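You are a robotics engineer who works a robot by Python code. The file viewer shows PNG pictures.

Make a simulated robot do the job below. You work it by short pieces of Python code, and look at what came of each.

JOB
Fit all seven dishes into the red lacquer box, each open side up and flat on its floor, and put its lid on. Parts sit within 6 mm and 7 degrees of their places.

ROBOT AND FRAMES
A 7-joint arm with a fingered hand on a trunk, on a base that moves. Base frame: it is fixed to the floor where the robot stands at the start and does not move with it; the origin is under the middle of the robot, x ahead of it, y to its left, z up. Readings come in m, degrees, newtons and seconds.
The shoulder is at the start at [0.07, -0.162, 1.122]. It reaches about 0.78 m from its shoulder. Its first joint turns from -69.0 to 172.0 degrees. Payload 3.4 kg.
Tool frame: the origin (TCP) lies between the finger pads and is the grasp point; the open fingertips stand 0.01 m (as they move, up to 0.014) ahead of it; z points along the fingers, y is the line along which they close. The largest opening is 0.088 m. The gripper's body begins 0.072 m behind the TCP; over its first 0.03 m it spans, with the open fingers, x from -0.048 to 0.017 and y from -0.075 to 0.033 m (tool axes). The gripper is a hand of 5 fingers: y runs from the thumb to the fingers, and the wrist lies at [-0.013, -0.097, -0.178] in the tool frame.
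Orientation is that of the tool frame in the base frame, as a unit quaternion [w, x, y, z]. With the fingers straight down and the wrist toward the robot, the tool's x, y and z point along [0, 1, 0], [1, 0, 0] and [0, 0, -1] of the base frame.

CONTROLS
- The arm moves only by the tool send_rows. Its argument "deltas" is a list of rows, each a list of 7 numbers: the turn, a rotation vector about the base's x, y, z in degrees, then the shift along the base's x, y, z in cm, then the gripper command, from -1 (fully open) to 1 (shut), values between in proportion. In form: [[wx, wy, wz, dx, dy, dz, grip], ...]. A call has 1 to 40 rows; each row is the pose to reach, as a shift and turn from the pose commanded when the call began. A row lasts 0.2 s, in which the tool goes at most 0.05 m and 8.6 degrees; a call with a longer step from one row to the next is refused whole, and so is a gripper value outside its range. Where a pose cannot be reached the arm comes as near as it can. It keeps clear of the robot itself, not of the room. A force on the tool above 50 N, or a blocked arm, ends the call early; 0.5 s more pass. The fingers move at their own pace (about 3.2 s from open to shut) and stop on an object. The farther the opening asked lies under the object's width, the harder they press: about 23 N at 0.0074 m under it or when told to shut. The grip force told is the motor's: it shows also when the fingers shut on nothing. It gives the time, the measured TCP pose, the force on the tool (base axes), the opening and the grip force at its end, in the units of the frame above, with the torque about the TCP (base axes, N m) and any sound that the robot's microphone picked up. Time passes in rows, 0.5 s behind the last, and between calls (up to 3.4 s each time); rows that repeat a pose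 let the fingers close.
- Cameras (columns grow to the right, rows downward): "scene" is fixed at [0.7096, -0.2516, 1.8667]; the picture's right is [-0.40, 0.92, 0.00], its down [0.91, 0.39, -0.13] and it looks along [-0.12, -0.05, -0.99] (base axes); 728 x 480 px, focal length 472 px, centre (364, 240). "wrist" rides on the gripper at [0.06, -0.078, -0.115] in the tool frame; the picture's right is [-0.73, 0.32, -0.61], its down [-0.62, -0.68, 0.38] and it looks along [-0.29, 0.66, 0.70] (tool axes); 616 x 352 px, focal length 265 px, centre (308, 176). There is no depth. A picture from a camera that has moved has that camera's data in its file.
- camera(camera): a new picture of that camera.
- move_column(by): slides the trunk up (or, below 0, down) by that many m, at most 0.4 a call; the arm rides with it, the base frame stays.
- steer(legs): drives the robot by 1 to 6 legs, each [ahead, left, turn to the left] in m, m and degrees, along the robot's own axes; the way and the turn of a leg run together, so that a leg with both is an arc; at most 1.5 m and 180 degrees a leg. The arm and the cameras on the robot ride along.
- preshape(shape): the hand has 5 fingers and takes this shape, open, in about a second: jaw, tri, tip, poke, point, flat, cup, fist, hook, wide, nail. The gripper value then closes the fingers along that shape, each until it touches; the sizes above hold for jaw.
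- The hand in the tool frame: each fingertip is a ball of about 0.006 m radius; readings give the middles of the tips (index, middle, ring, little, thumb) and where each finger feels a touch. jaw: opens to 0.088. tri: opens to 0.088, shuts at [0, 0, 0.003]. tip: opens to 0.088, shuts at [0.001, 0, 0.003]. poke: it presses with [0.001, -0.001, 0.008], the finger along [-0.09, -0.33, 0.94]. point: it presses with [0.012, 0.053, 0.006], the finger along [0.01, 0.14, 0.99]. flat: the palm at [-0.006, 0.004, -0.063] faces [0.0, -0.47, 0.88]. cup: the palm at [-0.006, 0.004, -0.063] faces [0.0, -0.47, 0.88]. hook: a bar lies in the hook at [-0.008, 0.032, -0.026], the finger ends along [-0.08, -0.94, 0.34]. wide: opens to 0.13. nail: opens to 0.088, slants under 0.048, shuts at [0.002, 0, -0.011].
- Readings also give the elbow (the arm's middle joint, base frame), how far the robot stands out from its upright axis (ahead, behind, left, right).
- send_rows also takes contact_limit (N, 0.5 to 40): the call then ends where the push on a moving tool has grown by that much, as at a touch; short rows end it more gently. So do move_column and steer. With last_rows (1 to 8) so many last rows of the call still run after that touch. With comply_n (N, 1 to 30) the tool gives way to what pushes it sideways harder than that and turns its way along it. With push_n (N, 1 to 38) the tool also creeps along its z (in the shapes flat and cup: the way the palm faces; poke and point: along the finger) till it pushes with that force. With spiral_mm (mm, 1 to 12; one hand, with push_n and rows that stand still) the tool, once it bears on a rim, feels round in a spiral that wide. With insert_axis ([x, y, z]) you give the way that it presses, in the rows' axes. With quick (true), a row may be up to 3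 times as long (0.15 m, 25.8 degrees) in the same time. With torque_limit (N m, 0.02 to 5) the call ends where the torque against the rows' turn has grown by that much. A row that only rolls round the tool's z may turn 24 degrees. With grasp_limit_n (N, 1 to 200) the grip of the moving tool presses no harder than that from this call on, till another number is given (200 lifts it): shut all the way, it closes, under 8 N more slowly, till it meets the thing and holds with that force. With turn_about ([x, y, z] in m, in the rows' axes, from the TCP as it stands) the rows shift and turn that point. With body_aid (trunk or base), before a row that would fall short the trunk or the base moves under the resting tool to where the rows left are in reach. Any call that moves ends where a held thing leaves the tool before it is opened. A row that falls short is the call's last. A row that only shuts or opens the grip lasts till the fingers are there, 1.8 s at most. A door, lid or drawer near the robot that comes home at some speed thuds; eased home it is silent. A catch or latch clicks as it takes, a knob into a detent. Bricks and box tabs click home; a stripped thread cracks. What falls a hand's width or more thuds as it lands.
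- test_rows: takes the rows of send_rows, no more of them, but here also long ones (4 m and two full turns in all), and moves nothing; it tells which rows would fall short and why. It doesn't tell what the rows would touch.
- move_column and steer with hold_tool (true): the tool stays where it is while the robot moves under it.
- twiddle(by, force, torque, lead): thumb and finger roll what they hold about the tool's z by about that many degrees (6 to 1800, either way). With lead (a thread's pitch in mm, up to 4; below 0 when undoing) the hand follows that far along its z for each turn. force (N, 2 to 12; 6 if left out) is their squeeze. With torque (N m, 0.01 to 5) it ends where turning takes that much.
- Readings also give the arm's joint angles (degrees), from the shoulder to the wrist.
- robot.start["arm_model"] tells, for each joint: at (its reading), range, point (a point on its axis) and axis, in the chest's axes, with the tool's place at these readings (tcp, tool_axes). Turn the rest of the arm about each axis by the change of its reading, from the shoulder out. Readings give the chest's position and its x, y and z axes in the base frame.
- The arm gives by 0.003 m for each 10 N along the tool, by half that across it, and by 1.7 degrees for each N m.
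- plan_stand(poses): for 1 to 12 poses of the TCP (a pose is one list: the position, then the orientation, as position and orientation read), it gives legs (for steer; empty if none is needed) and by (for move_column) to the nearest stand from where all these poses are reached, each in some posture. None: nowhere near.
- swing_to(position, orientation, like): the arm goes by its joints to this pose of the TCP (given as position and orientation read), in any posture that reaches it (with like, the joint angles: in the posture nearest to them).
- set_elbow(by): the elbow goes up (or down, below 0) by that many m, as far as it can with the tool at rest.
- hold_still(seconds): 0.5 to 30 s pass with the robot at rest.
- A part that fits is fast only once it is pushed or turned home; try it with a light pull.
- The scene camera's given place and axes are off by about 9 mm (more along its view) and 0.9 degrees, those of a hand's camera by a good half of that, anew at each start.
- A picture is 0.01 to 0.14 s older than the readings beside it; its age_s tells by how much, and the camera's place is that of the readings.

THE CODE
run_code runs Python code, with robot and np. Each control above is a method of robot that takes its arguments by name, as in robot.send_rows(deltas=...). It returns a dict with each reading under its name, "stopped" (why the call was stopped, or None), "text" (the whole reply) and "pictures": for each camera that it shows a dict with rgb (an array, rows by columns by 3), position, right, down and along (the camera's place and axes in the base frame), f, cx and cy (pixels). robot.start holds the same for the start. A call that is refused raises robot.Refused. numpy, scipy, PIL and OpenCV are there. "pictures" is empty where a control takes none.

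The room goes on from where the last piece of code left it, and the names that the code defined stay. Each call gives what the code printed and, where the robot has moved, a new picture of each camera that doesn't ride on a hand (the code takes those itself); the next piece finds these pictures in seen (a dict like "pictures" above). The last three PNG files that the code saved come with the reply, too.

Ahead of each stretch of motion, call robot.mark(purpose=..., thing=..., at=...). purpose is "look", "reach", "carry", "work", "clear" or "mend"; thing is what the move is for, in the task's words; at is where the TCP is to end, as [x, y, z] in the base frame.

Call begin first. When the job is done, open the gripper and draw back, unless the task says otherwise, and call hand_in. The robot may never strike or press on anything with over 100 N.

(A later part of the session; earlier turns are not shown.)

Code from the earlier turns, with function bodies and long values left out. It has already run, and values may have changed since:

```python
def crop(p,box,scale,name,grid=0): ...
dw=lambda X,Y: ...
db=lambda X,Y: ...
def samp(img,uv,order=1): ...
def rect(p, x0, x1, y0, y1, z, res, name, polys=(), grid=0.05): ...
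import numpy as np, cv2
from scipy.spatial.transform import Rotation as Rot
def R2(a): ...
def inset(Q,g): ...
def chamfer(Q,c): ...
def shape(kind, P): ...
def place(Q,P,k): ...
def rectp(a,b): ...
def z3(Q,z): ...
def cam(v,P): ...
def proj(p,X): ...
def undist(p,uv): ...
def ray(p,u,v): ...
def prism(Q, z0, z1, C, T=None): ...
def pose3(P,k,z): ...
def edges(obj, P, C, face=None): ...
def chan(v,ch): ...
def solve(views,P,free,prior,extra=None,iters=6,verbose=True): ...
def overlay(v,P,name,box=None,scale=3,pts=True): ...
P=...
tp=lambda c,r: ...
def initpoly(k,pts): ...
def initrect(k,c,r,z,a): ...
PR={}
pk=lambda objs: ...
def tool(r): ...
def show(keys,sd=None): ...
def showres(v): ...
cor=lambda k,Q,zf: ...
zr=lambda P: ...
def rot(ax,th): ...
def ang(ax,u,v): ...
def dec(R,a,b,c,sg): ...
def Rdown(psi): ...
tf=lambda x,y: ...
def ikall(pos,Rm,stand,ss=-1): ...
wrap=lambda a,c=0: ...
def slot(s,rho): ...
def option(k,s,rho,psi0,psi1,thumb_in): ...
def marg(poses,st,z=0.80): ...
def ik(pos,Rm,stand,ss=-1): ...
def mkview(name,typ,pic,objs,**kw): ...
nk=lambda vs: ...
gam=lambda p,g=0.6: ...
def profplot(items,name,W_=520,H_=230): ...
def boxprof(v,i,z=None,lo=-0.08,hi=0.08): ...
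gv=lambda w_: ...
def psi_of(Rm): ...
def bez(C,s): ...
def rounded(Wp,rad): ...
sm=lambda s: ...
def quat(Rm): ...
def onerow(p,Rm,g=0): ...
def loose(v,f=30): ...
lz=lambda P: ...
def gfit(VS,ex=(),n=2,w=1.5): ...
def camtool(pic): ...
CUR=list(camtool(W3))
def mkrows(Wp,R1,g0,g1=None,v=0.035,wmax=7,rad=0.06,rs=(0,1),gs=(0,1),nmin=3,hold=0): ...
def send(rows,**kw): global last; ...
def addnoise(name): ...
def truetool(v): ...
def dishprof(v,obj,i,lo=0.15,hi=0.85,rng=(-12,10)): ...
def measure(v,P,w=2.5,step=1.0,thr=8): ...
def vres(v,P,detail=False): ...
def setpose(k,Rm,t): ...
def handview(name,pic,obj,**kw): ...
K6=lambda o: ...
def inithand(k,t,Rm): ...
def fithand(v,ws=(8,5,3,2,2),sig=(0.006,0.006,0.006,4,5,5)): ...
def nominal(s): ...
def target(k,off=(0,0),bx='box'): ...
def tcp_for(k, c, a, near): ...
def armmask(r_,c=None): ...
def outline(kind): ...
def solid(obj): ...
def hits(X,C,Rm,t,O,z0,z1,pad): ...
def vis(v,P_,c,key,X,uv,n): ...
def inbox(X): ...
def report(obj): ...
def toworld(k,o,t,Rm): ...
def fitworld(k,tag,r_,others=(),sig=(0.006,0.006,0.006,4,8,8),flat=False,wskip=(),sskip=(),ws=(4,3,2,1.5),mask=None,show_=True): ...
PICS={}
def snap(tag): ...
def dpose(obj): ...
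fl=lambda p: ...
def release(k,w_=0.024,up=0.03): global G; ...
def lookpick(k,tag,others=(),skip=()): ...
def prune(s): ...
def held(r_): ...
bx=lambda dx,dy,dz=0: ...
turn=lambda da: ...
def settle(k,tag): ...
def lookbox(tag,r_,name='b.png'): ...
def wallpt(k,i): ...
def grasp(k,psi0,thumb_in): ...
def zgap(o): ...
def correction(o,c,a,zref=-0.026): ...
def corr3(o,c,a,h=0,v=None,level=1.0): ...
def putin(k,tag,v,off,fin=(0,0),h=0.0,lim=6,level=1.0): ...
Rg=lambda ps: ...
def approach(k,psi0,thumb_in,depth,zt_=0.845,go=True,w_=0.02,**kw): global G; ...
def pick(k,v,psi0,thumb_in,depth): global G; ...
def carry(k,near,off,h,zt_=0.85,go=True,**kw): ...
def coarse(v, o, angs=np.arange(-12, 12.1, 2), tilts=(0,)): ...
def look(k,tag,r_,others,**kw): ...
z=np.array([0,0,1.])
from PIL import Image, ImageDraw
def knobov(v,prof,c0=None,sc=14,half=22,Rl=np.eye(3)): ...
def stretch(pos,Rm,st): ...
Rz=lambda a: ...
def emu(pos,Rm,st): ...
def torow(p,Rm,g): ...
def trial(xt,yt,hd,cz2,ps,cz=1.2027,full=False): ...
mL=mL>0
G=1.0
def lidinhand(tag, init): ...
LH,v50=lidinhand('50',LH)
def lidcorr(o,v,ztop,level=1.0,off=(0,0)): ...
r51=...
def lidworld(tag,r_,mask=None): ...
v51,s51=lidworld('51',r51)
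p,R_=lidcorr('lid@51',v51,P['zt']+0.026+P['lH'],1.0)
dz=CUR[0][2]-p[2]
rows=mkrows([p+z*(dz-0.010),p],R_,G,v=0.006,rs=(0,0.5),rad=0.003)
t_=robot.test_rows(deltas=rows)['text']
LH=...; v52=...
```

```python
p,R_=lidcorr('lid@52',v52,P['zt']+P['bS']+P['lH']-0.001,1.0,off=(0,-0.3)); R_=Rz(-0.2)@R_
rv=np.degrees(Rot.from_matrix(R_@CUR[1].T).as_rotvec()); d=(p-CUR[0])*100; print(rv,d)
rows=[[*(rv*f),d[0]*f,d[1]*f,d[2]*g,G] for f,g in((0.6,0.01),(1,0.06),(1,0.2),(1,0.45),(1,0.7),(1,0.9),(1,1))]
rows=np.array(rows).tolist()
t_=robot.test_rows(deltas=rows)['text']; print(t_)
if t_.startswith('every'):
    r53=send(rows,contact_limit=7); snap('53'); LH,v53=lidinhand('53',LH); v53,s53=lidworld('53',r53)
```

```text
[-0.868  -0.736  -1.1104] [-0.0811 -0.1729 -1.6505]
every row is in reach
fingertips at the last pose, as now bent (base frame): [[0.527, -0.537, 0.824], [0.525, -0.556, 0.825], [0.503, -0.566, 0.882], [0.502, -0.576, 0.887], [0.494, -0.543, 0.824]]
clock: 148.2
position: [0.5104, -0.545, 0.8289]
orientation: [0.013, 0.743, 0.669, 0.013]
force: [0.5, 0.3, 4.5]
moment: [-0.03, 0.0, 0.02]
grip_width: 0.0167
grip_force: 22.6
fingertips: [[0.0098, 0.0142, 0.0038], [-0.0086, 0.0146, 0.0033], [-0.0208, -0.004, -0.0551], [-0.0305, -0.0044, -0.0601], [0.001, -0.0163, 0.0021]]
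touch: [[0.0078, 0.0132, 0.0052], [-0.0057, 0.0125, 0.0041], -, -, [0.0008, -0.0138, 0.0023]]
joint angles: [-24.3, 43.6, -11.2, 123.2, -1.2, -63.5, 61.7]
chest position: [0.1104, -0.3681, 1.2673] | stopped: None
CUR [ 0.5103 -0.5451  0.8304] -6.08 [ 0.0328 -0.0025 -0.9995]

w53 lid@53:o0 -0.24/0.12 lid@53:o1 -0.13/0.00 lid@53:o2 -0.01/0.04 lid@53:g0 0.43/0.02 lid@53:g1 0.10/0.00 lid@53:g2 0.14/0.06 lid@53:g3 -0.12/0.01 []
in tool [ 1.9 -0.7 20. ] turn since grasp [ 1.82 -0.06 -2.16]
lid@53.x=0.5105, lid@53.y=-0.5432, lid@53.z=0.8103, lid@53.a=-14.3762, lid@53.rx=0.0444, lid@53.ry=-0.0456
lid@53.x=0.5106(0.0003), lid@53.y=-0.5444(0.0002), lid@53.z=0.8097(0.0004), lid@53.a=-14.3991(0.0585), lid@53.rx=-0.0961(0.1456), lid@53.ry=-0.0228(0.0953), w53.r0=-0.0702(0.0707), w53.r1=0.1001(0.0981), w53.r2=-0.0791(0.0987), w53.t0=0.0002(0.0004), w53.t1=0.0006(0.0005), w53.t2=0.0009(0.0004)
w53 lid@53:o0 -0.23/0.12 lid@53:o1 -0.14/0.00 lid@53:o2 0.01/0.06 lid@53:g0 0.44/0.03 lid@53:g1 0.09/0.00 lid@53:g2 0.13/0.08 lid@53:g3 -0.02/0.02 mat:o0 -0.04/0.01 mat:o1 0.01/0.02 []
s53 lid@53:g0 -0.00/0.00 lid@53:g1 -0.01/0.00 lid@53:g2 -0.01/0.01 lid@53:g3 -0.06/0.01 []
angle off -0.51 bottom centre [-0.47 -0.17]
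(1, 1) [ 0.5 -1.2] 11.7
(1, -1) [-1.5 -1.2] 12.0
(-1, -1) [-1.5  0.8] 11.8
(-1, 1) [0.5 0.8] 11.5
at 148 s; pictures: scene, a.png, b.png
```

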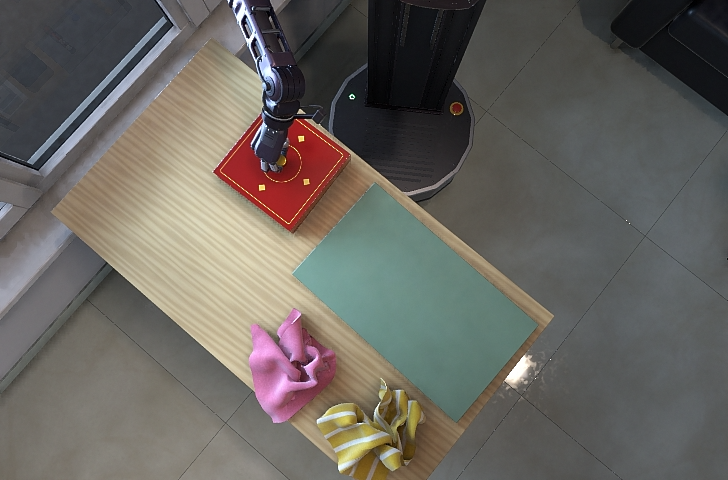

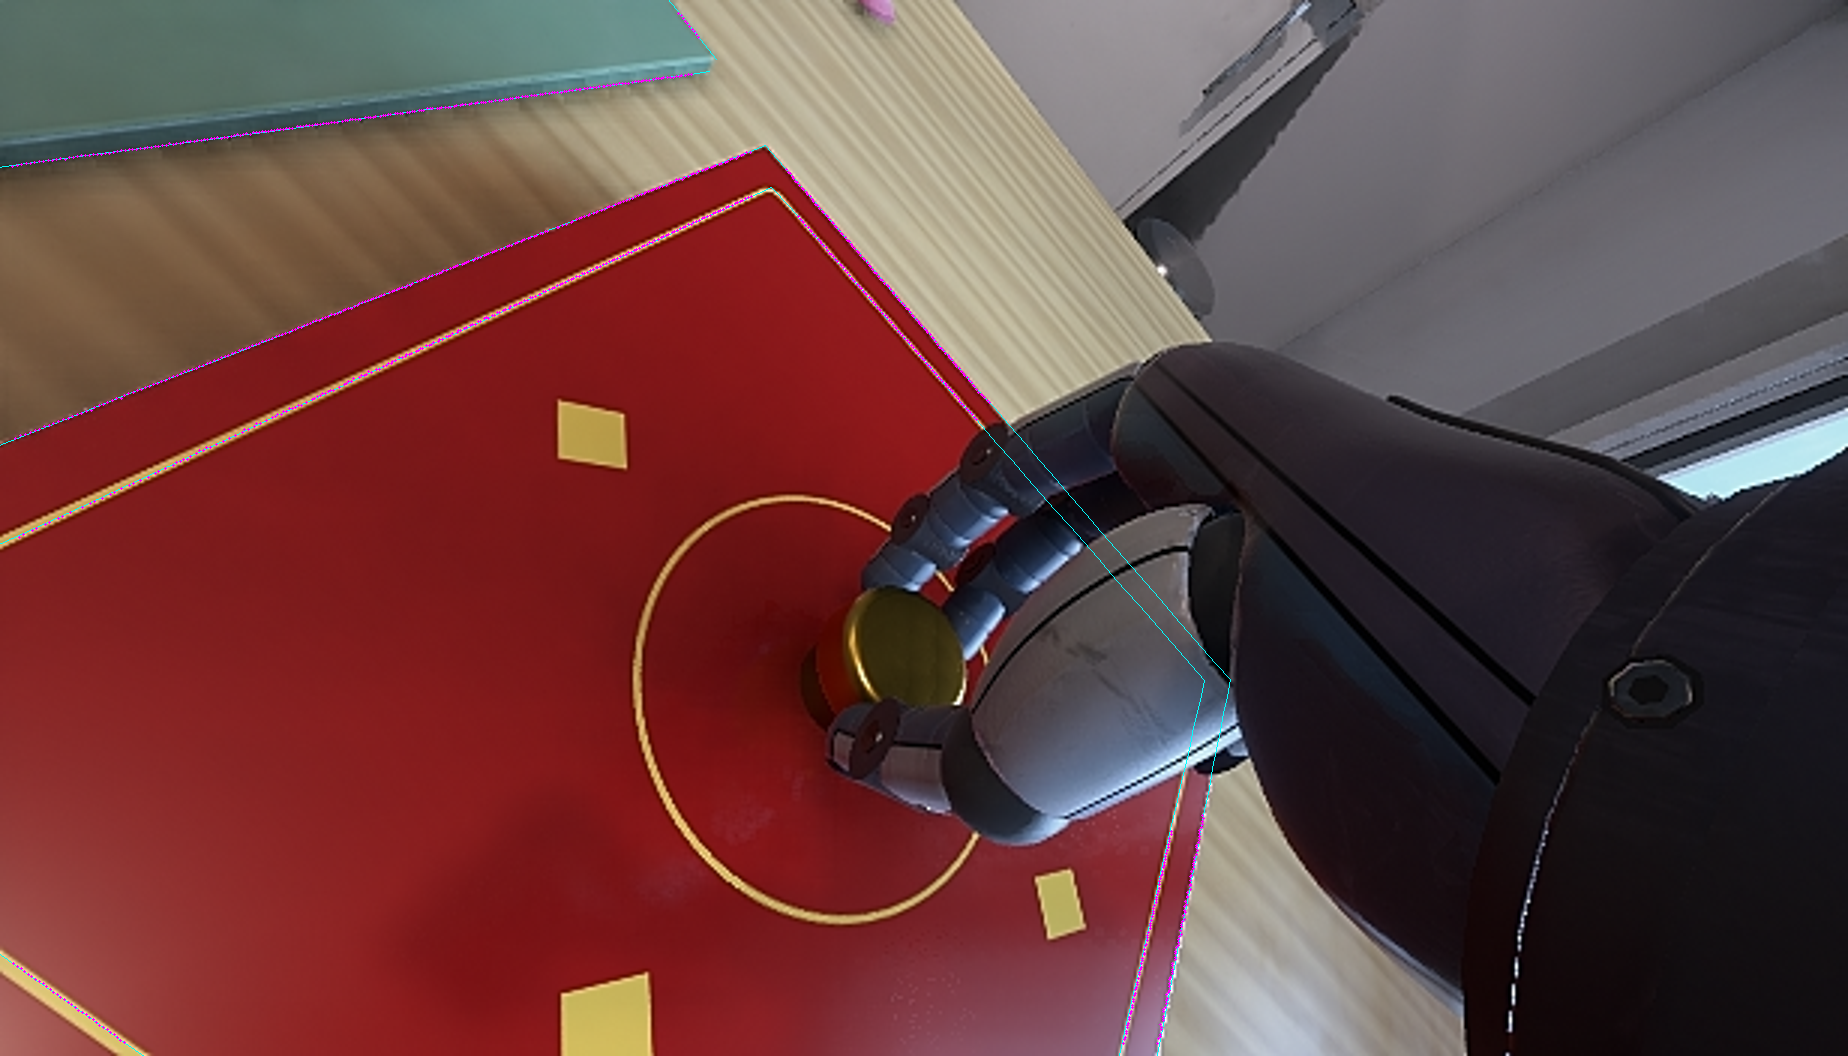

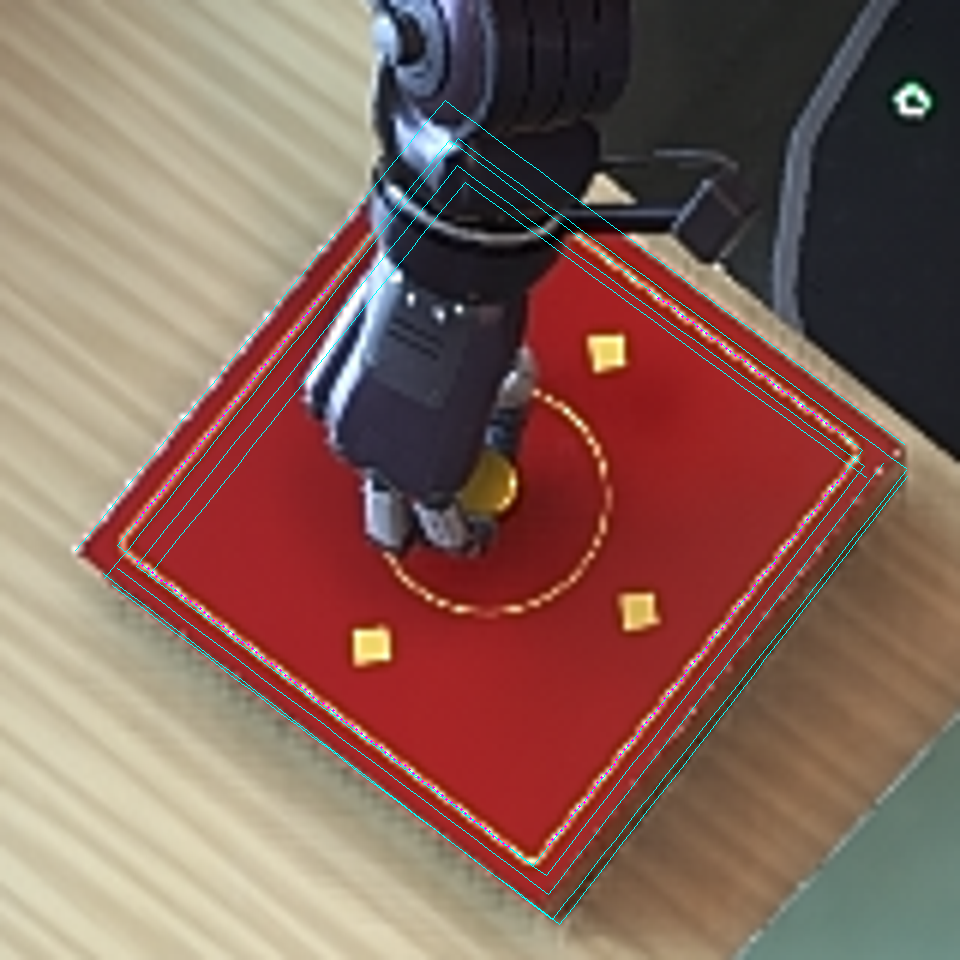

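```python
Gn=gv(0.046)
for dest in([0.0,-0.12,0.13],[0.0,-0.12,0.10],[0.03,-0.12,0.10],[0,0,0.07]):
    e=CUR[0]+dest
    rows=[[0,0,0,0,0,0,Gn]]+mkrows([CUR[0]+[0,0,0.06],e],None,Gn,v=0.028,rad=0.03)
    t_=robot.test_rows(deltas=rows)['text']; print(dest,t_)
    if t_.startswith('every'): break
if t_.startswith('every'):
    robot.mark(purpose='clear',thing='lid',at=fl(e)); G=Gn
    r54=send(rows); snap('54')
    for q in('x','y','z','a','rx','ry'): P['lid@54.'+q]=P['lid@53.'+q]
    v54,s54=lidworld('54',r54)
    crop(gam(PICS['54'][0]),(0,60,400,352),4,'c.png')
```

```text
[0.0, -0.12, 0.13] every row is in reach
fingertips at the last pose, as now bent (base frame): [[0.527, -0.658, 0.954], [0.525, -0.676, 0.955], [0.503, -0.686, 1.012], [0.502, -0.696, 1.017], [0.494, -0.663, 0.954]]
clock: 152.4
position: [0.5095, -0.6665, 0.9579]
orientation: [0.012, 0.743, 0.669, 0.011]
force: [-0.8, 0.0, -1.2]
moment: [0.0, -0.01, 0.0]
grip_width: 0.0462
grip_force: 0.1
fingertips: [[0.0083, 0.0292, 0.0024], [-0.0069, 0.0289, 0.0032], [-0.0215, -0.005, -0.047], [-0.0304, -0.0067, -0.0521], [0.0005, -0.0303, 0.0011]]
joint angles: [-52.9, 50.9, 38.5, 133.7, 34.1, -61.1, 43.5]
chest position: [0.1105, -0.3693, 1.2658] | stopped: None
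CUR [ 0.5091 -0.6665  0.9573] -6.12 [ 0.0302 -0.0005 -0.9995]

lid@54.x=0.5110(0.0002), lid@54.y=-0.5443(0.0002), lid@54.z=0.8095(0.0004), lid@54.a=-14.4181(0.0539), lid@54.rx=-0.0342(0.1385), lid@54.ry=0.0313(0.1547), w54.r0=-0.0351(0.0774), w54.r1=0.1222(0.0914), w54.r2=-0.0677(0.0832), w54.t0=0.0009(0.0005), w54.t1=0.0005(0.0007), w54.t2=-0.0004(0.0006)
w54 lid@54:o0 -0.31/0.01 lid@54:o1 -0.03/0.00 lid@54:o2 -0.14/0.00 lid@54:g0 0.13/0.02 lid@54:g1 0.06/0.00 lid@54:g2 0.12/0.01 mat:o0 0.02/0.01 mat:o1 -0.02/0.01 []
s54 lid@54:g0 0.05/0.00 lid@54:g1 -0.04/0.01 lid@54:g2 -0.03/0.00 lid@54:g3 -0.01/0.02 []
angle off -0.53 bottom centre [-0.23  0.11]
(1, 1) [ 0.8 -0.9] 11.5
(1, -1) [-1.3 -0.9] 11.6
(-1, -1) [-1.3  1.2] 11.7
(-1, 1) [0.8 1.1] 11.6
at 152 s; pictures: scene, a.png, b.png, c.png
```

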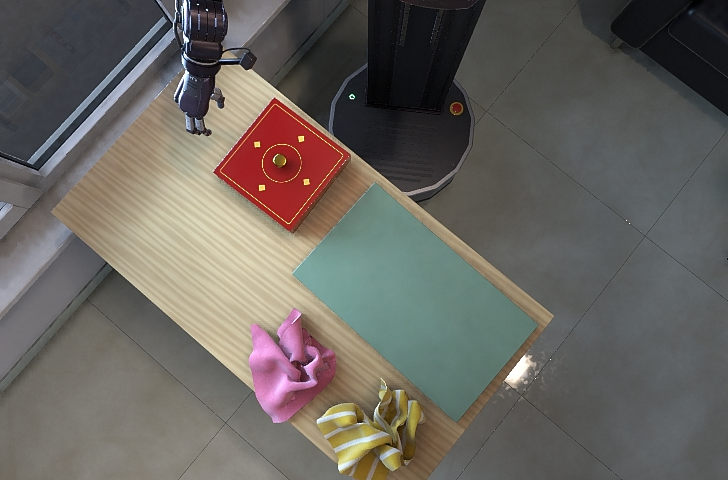

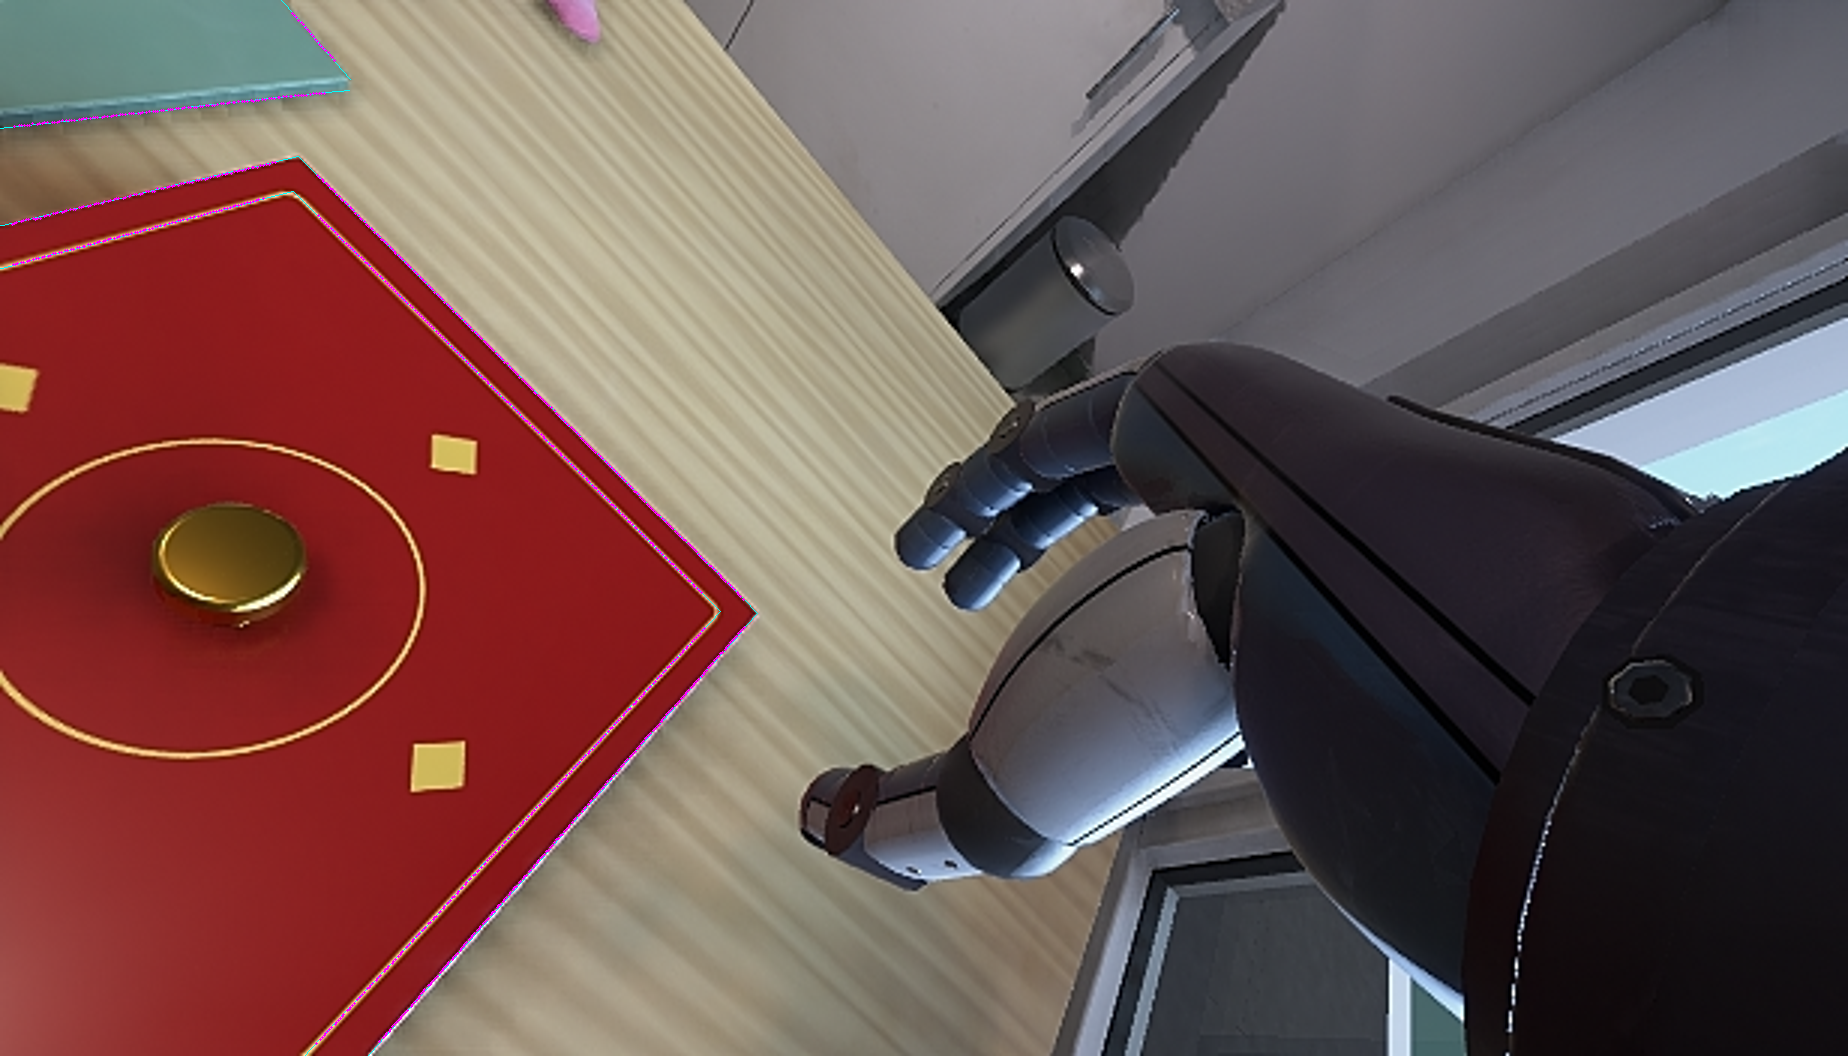

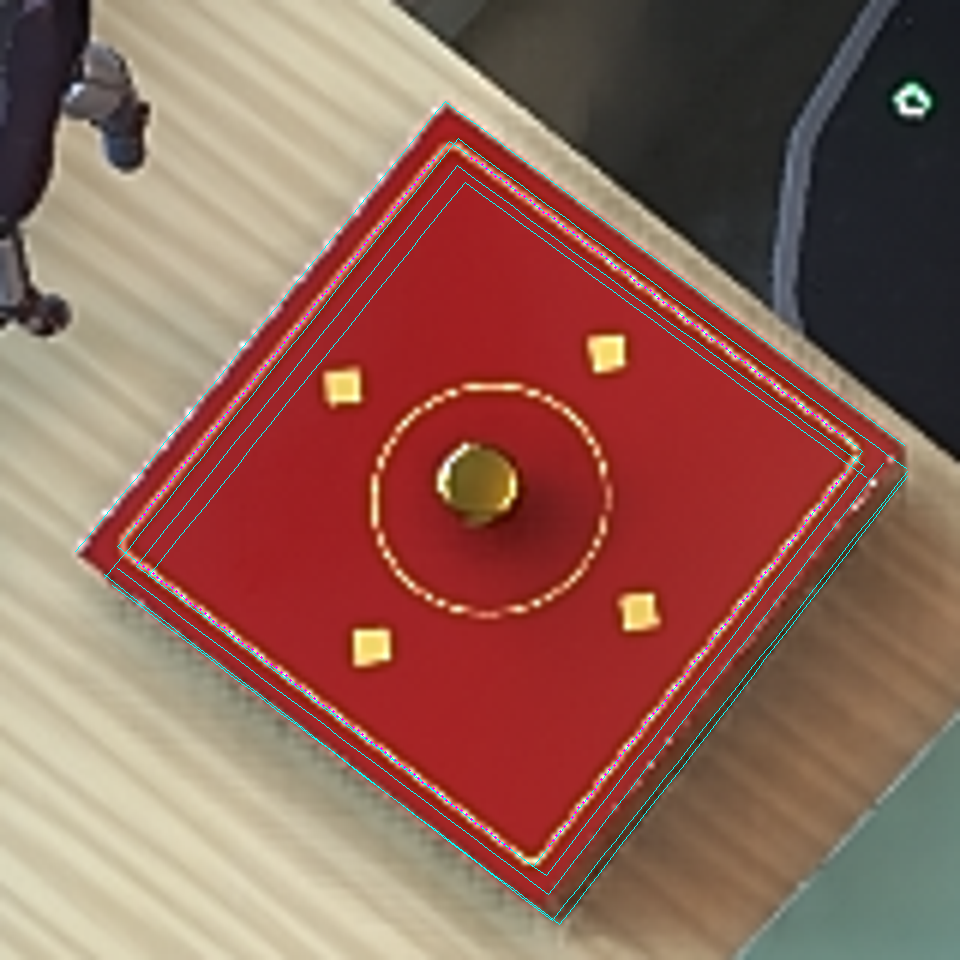

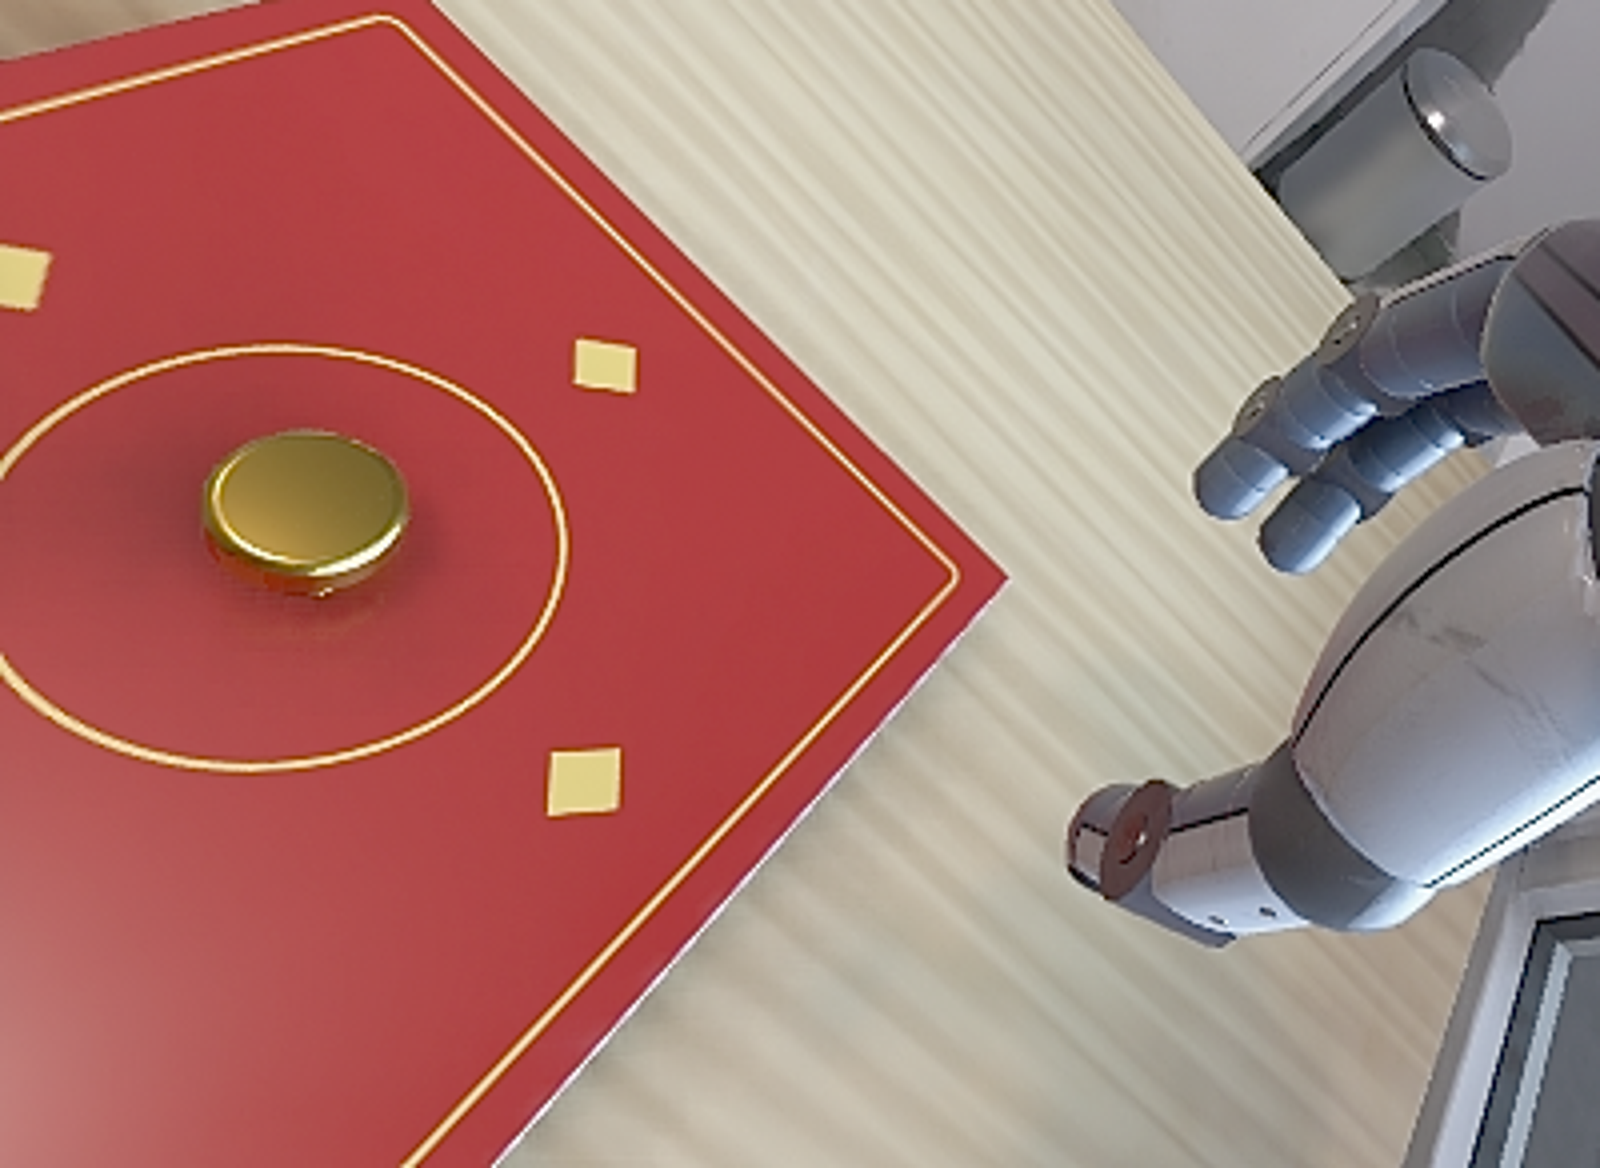

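```python
a=robot.start['pictures']['scene']['rgb']; b=PICS['54'][1]['rgb']
Image.fromarray(np.concatenate([a,b],1)).save('a.png')
Image.fromarray(np.clip(np.abs(a.astype(int)-b)*3,0,255).astype(np.uint8)).resize((1456,960)).save('b.png')
crop(gam(PICS['54'][1]),(260,130,370,245),9,'c.png')
```

```text
at 152 s; pictures: a.png, b.png, c.png
```

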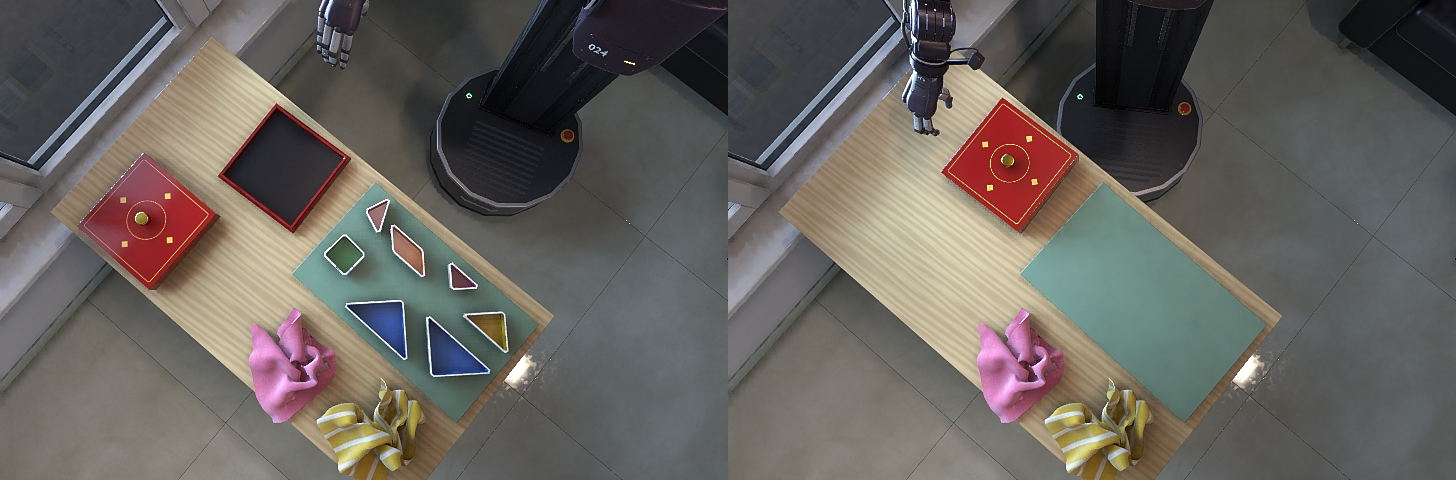

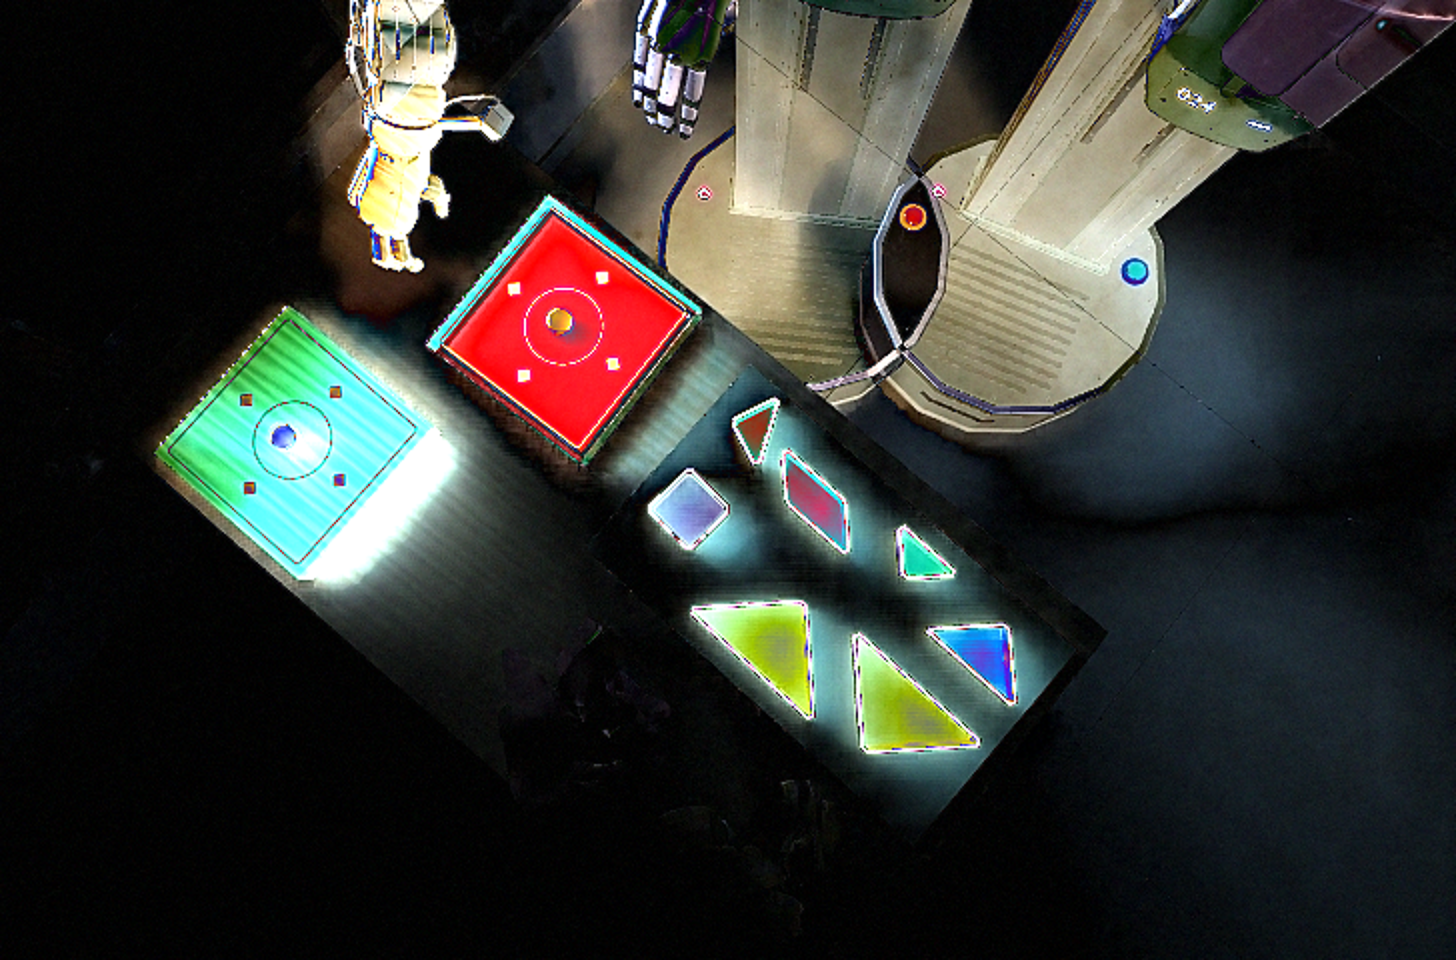

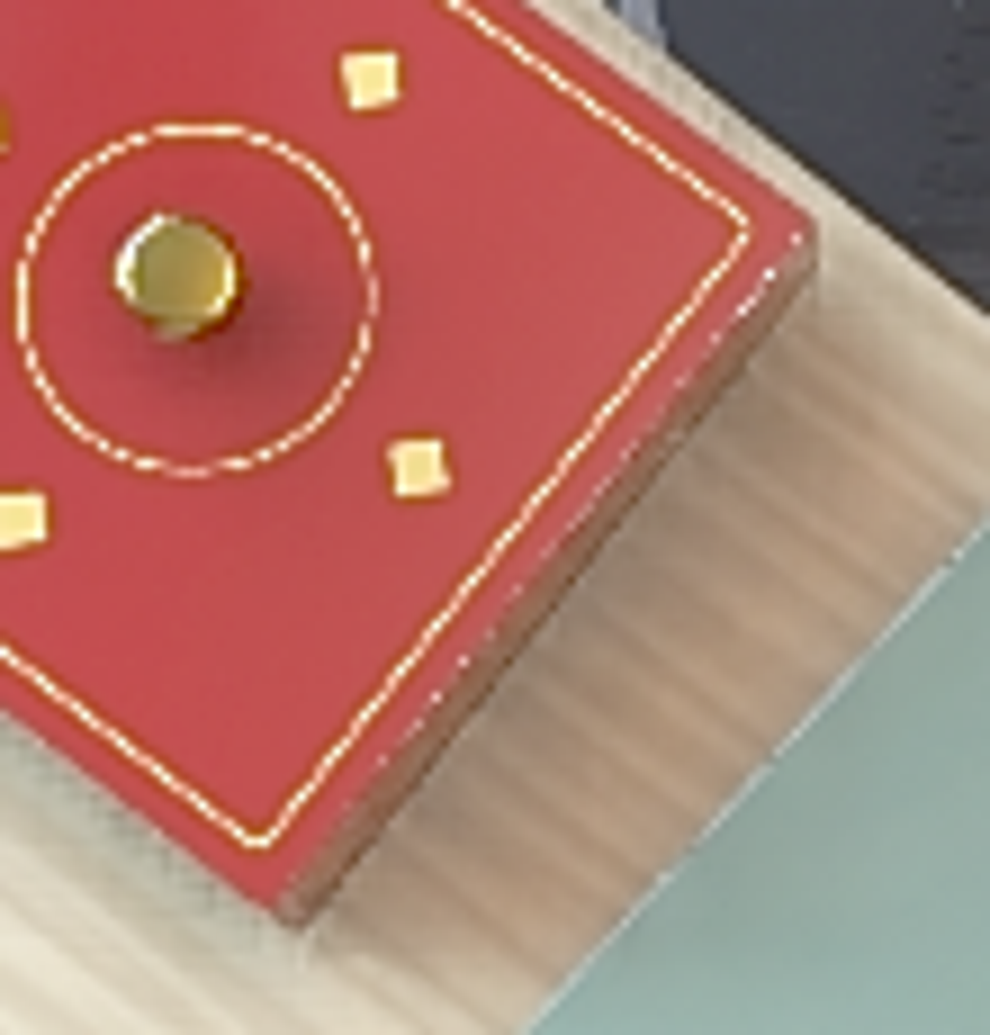

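Request:
hand_in()

```text
Handed in.
```

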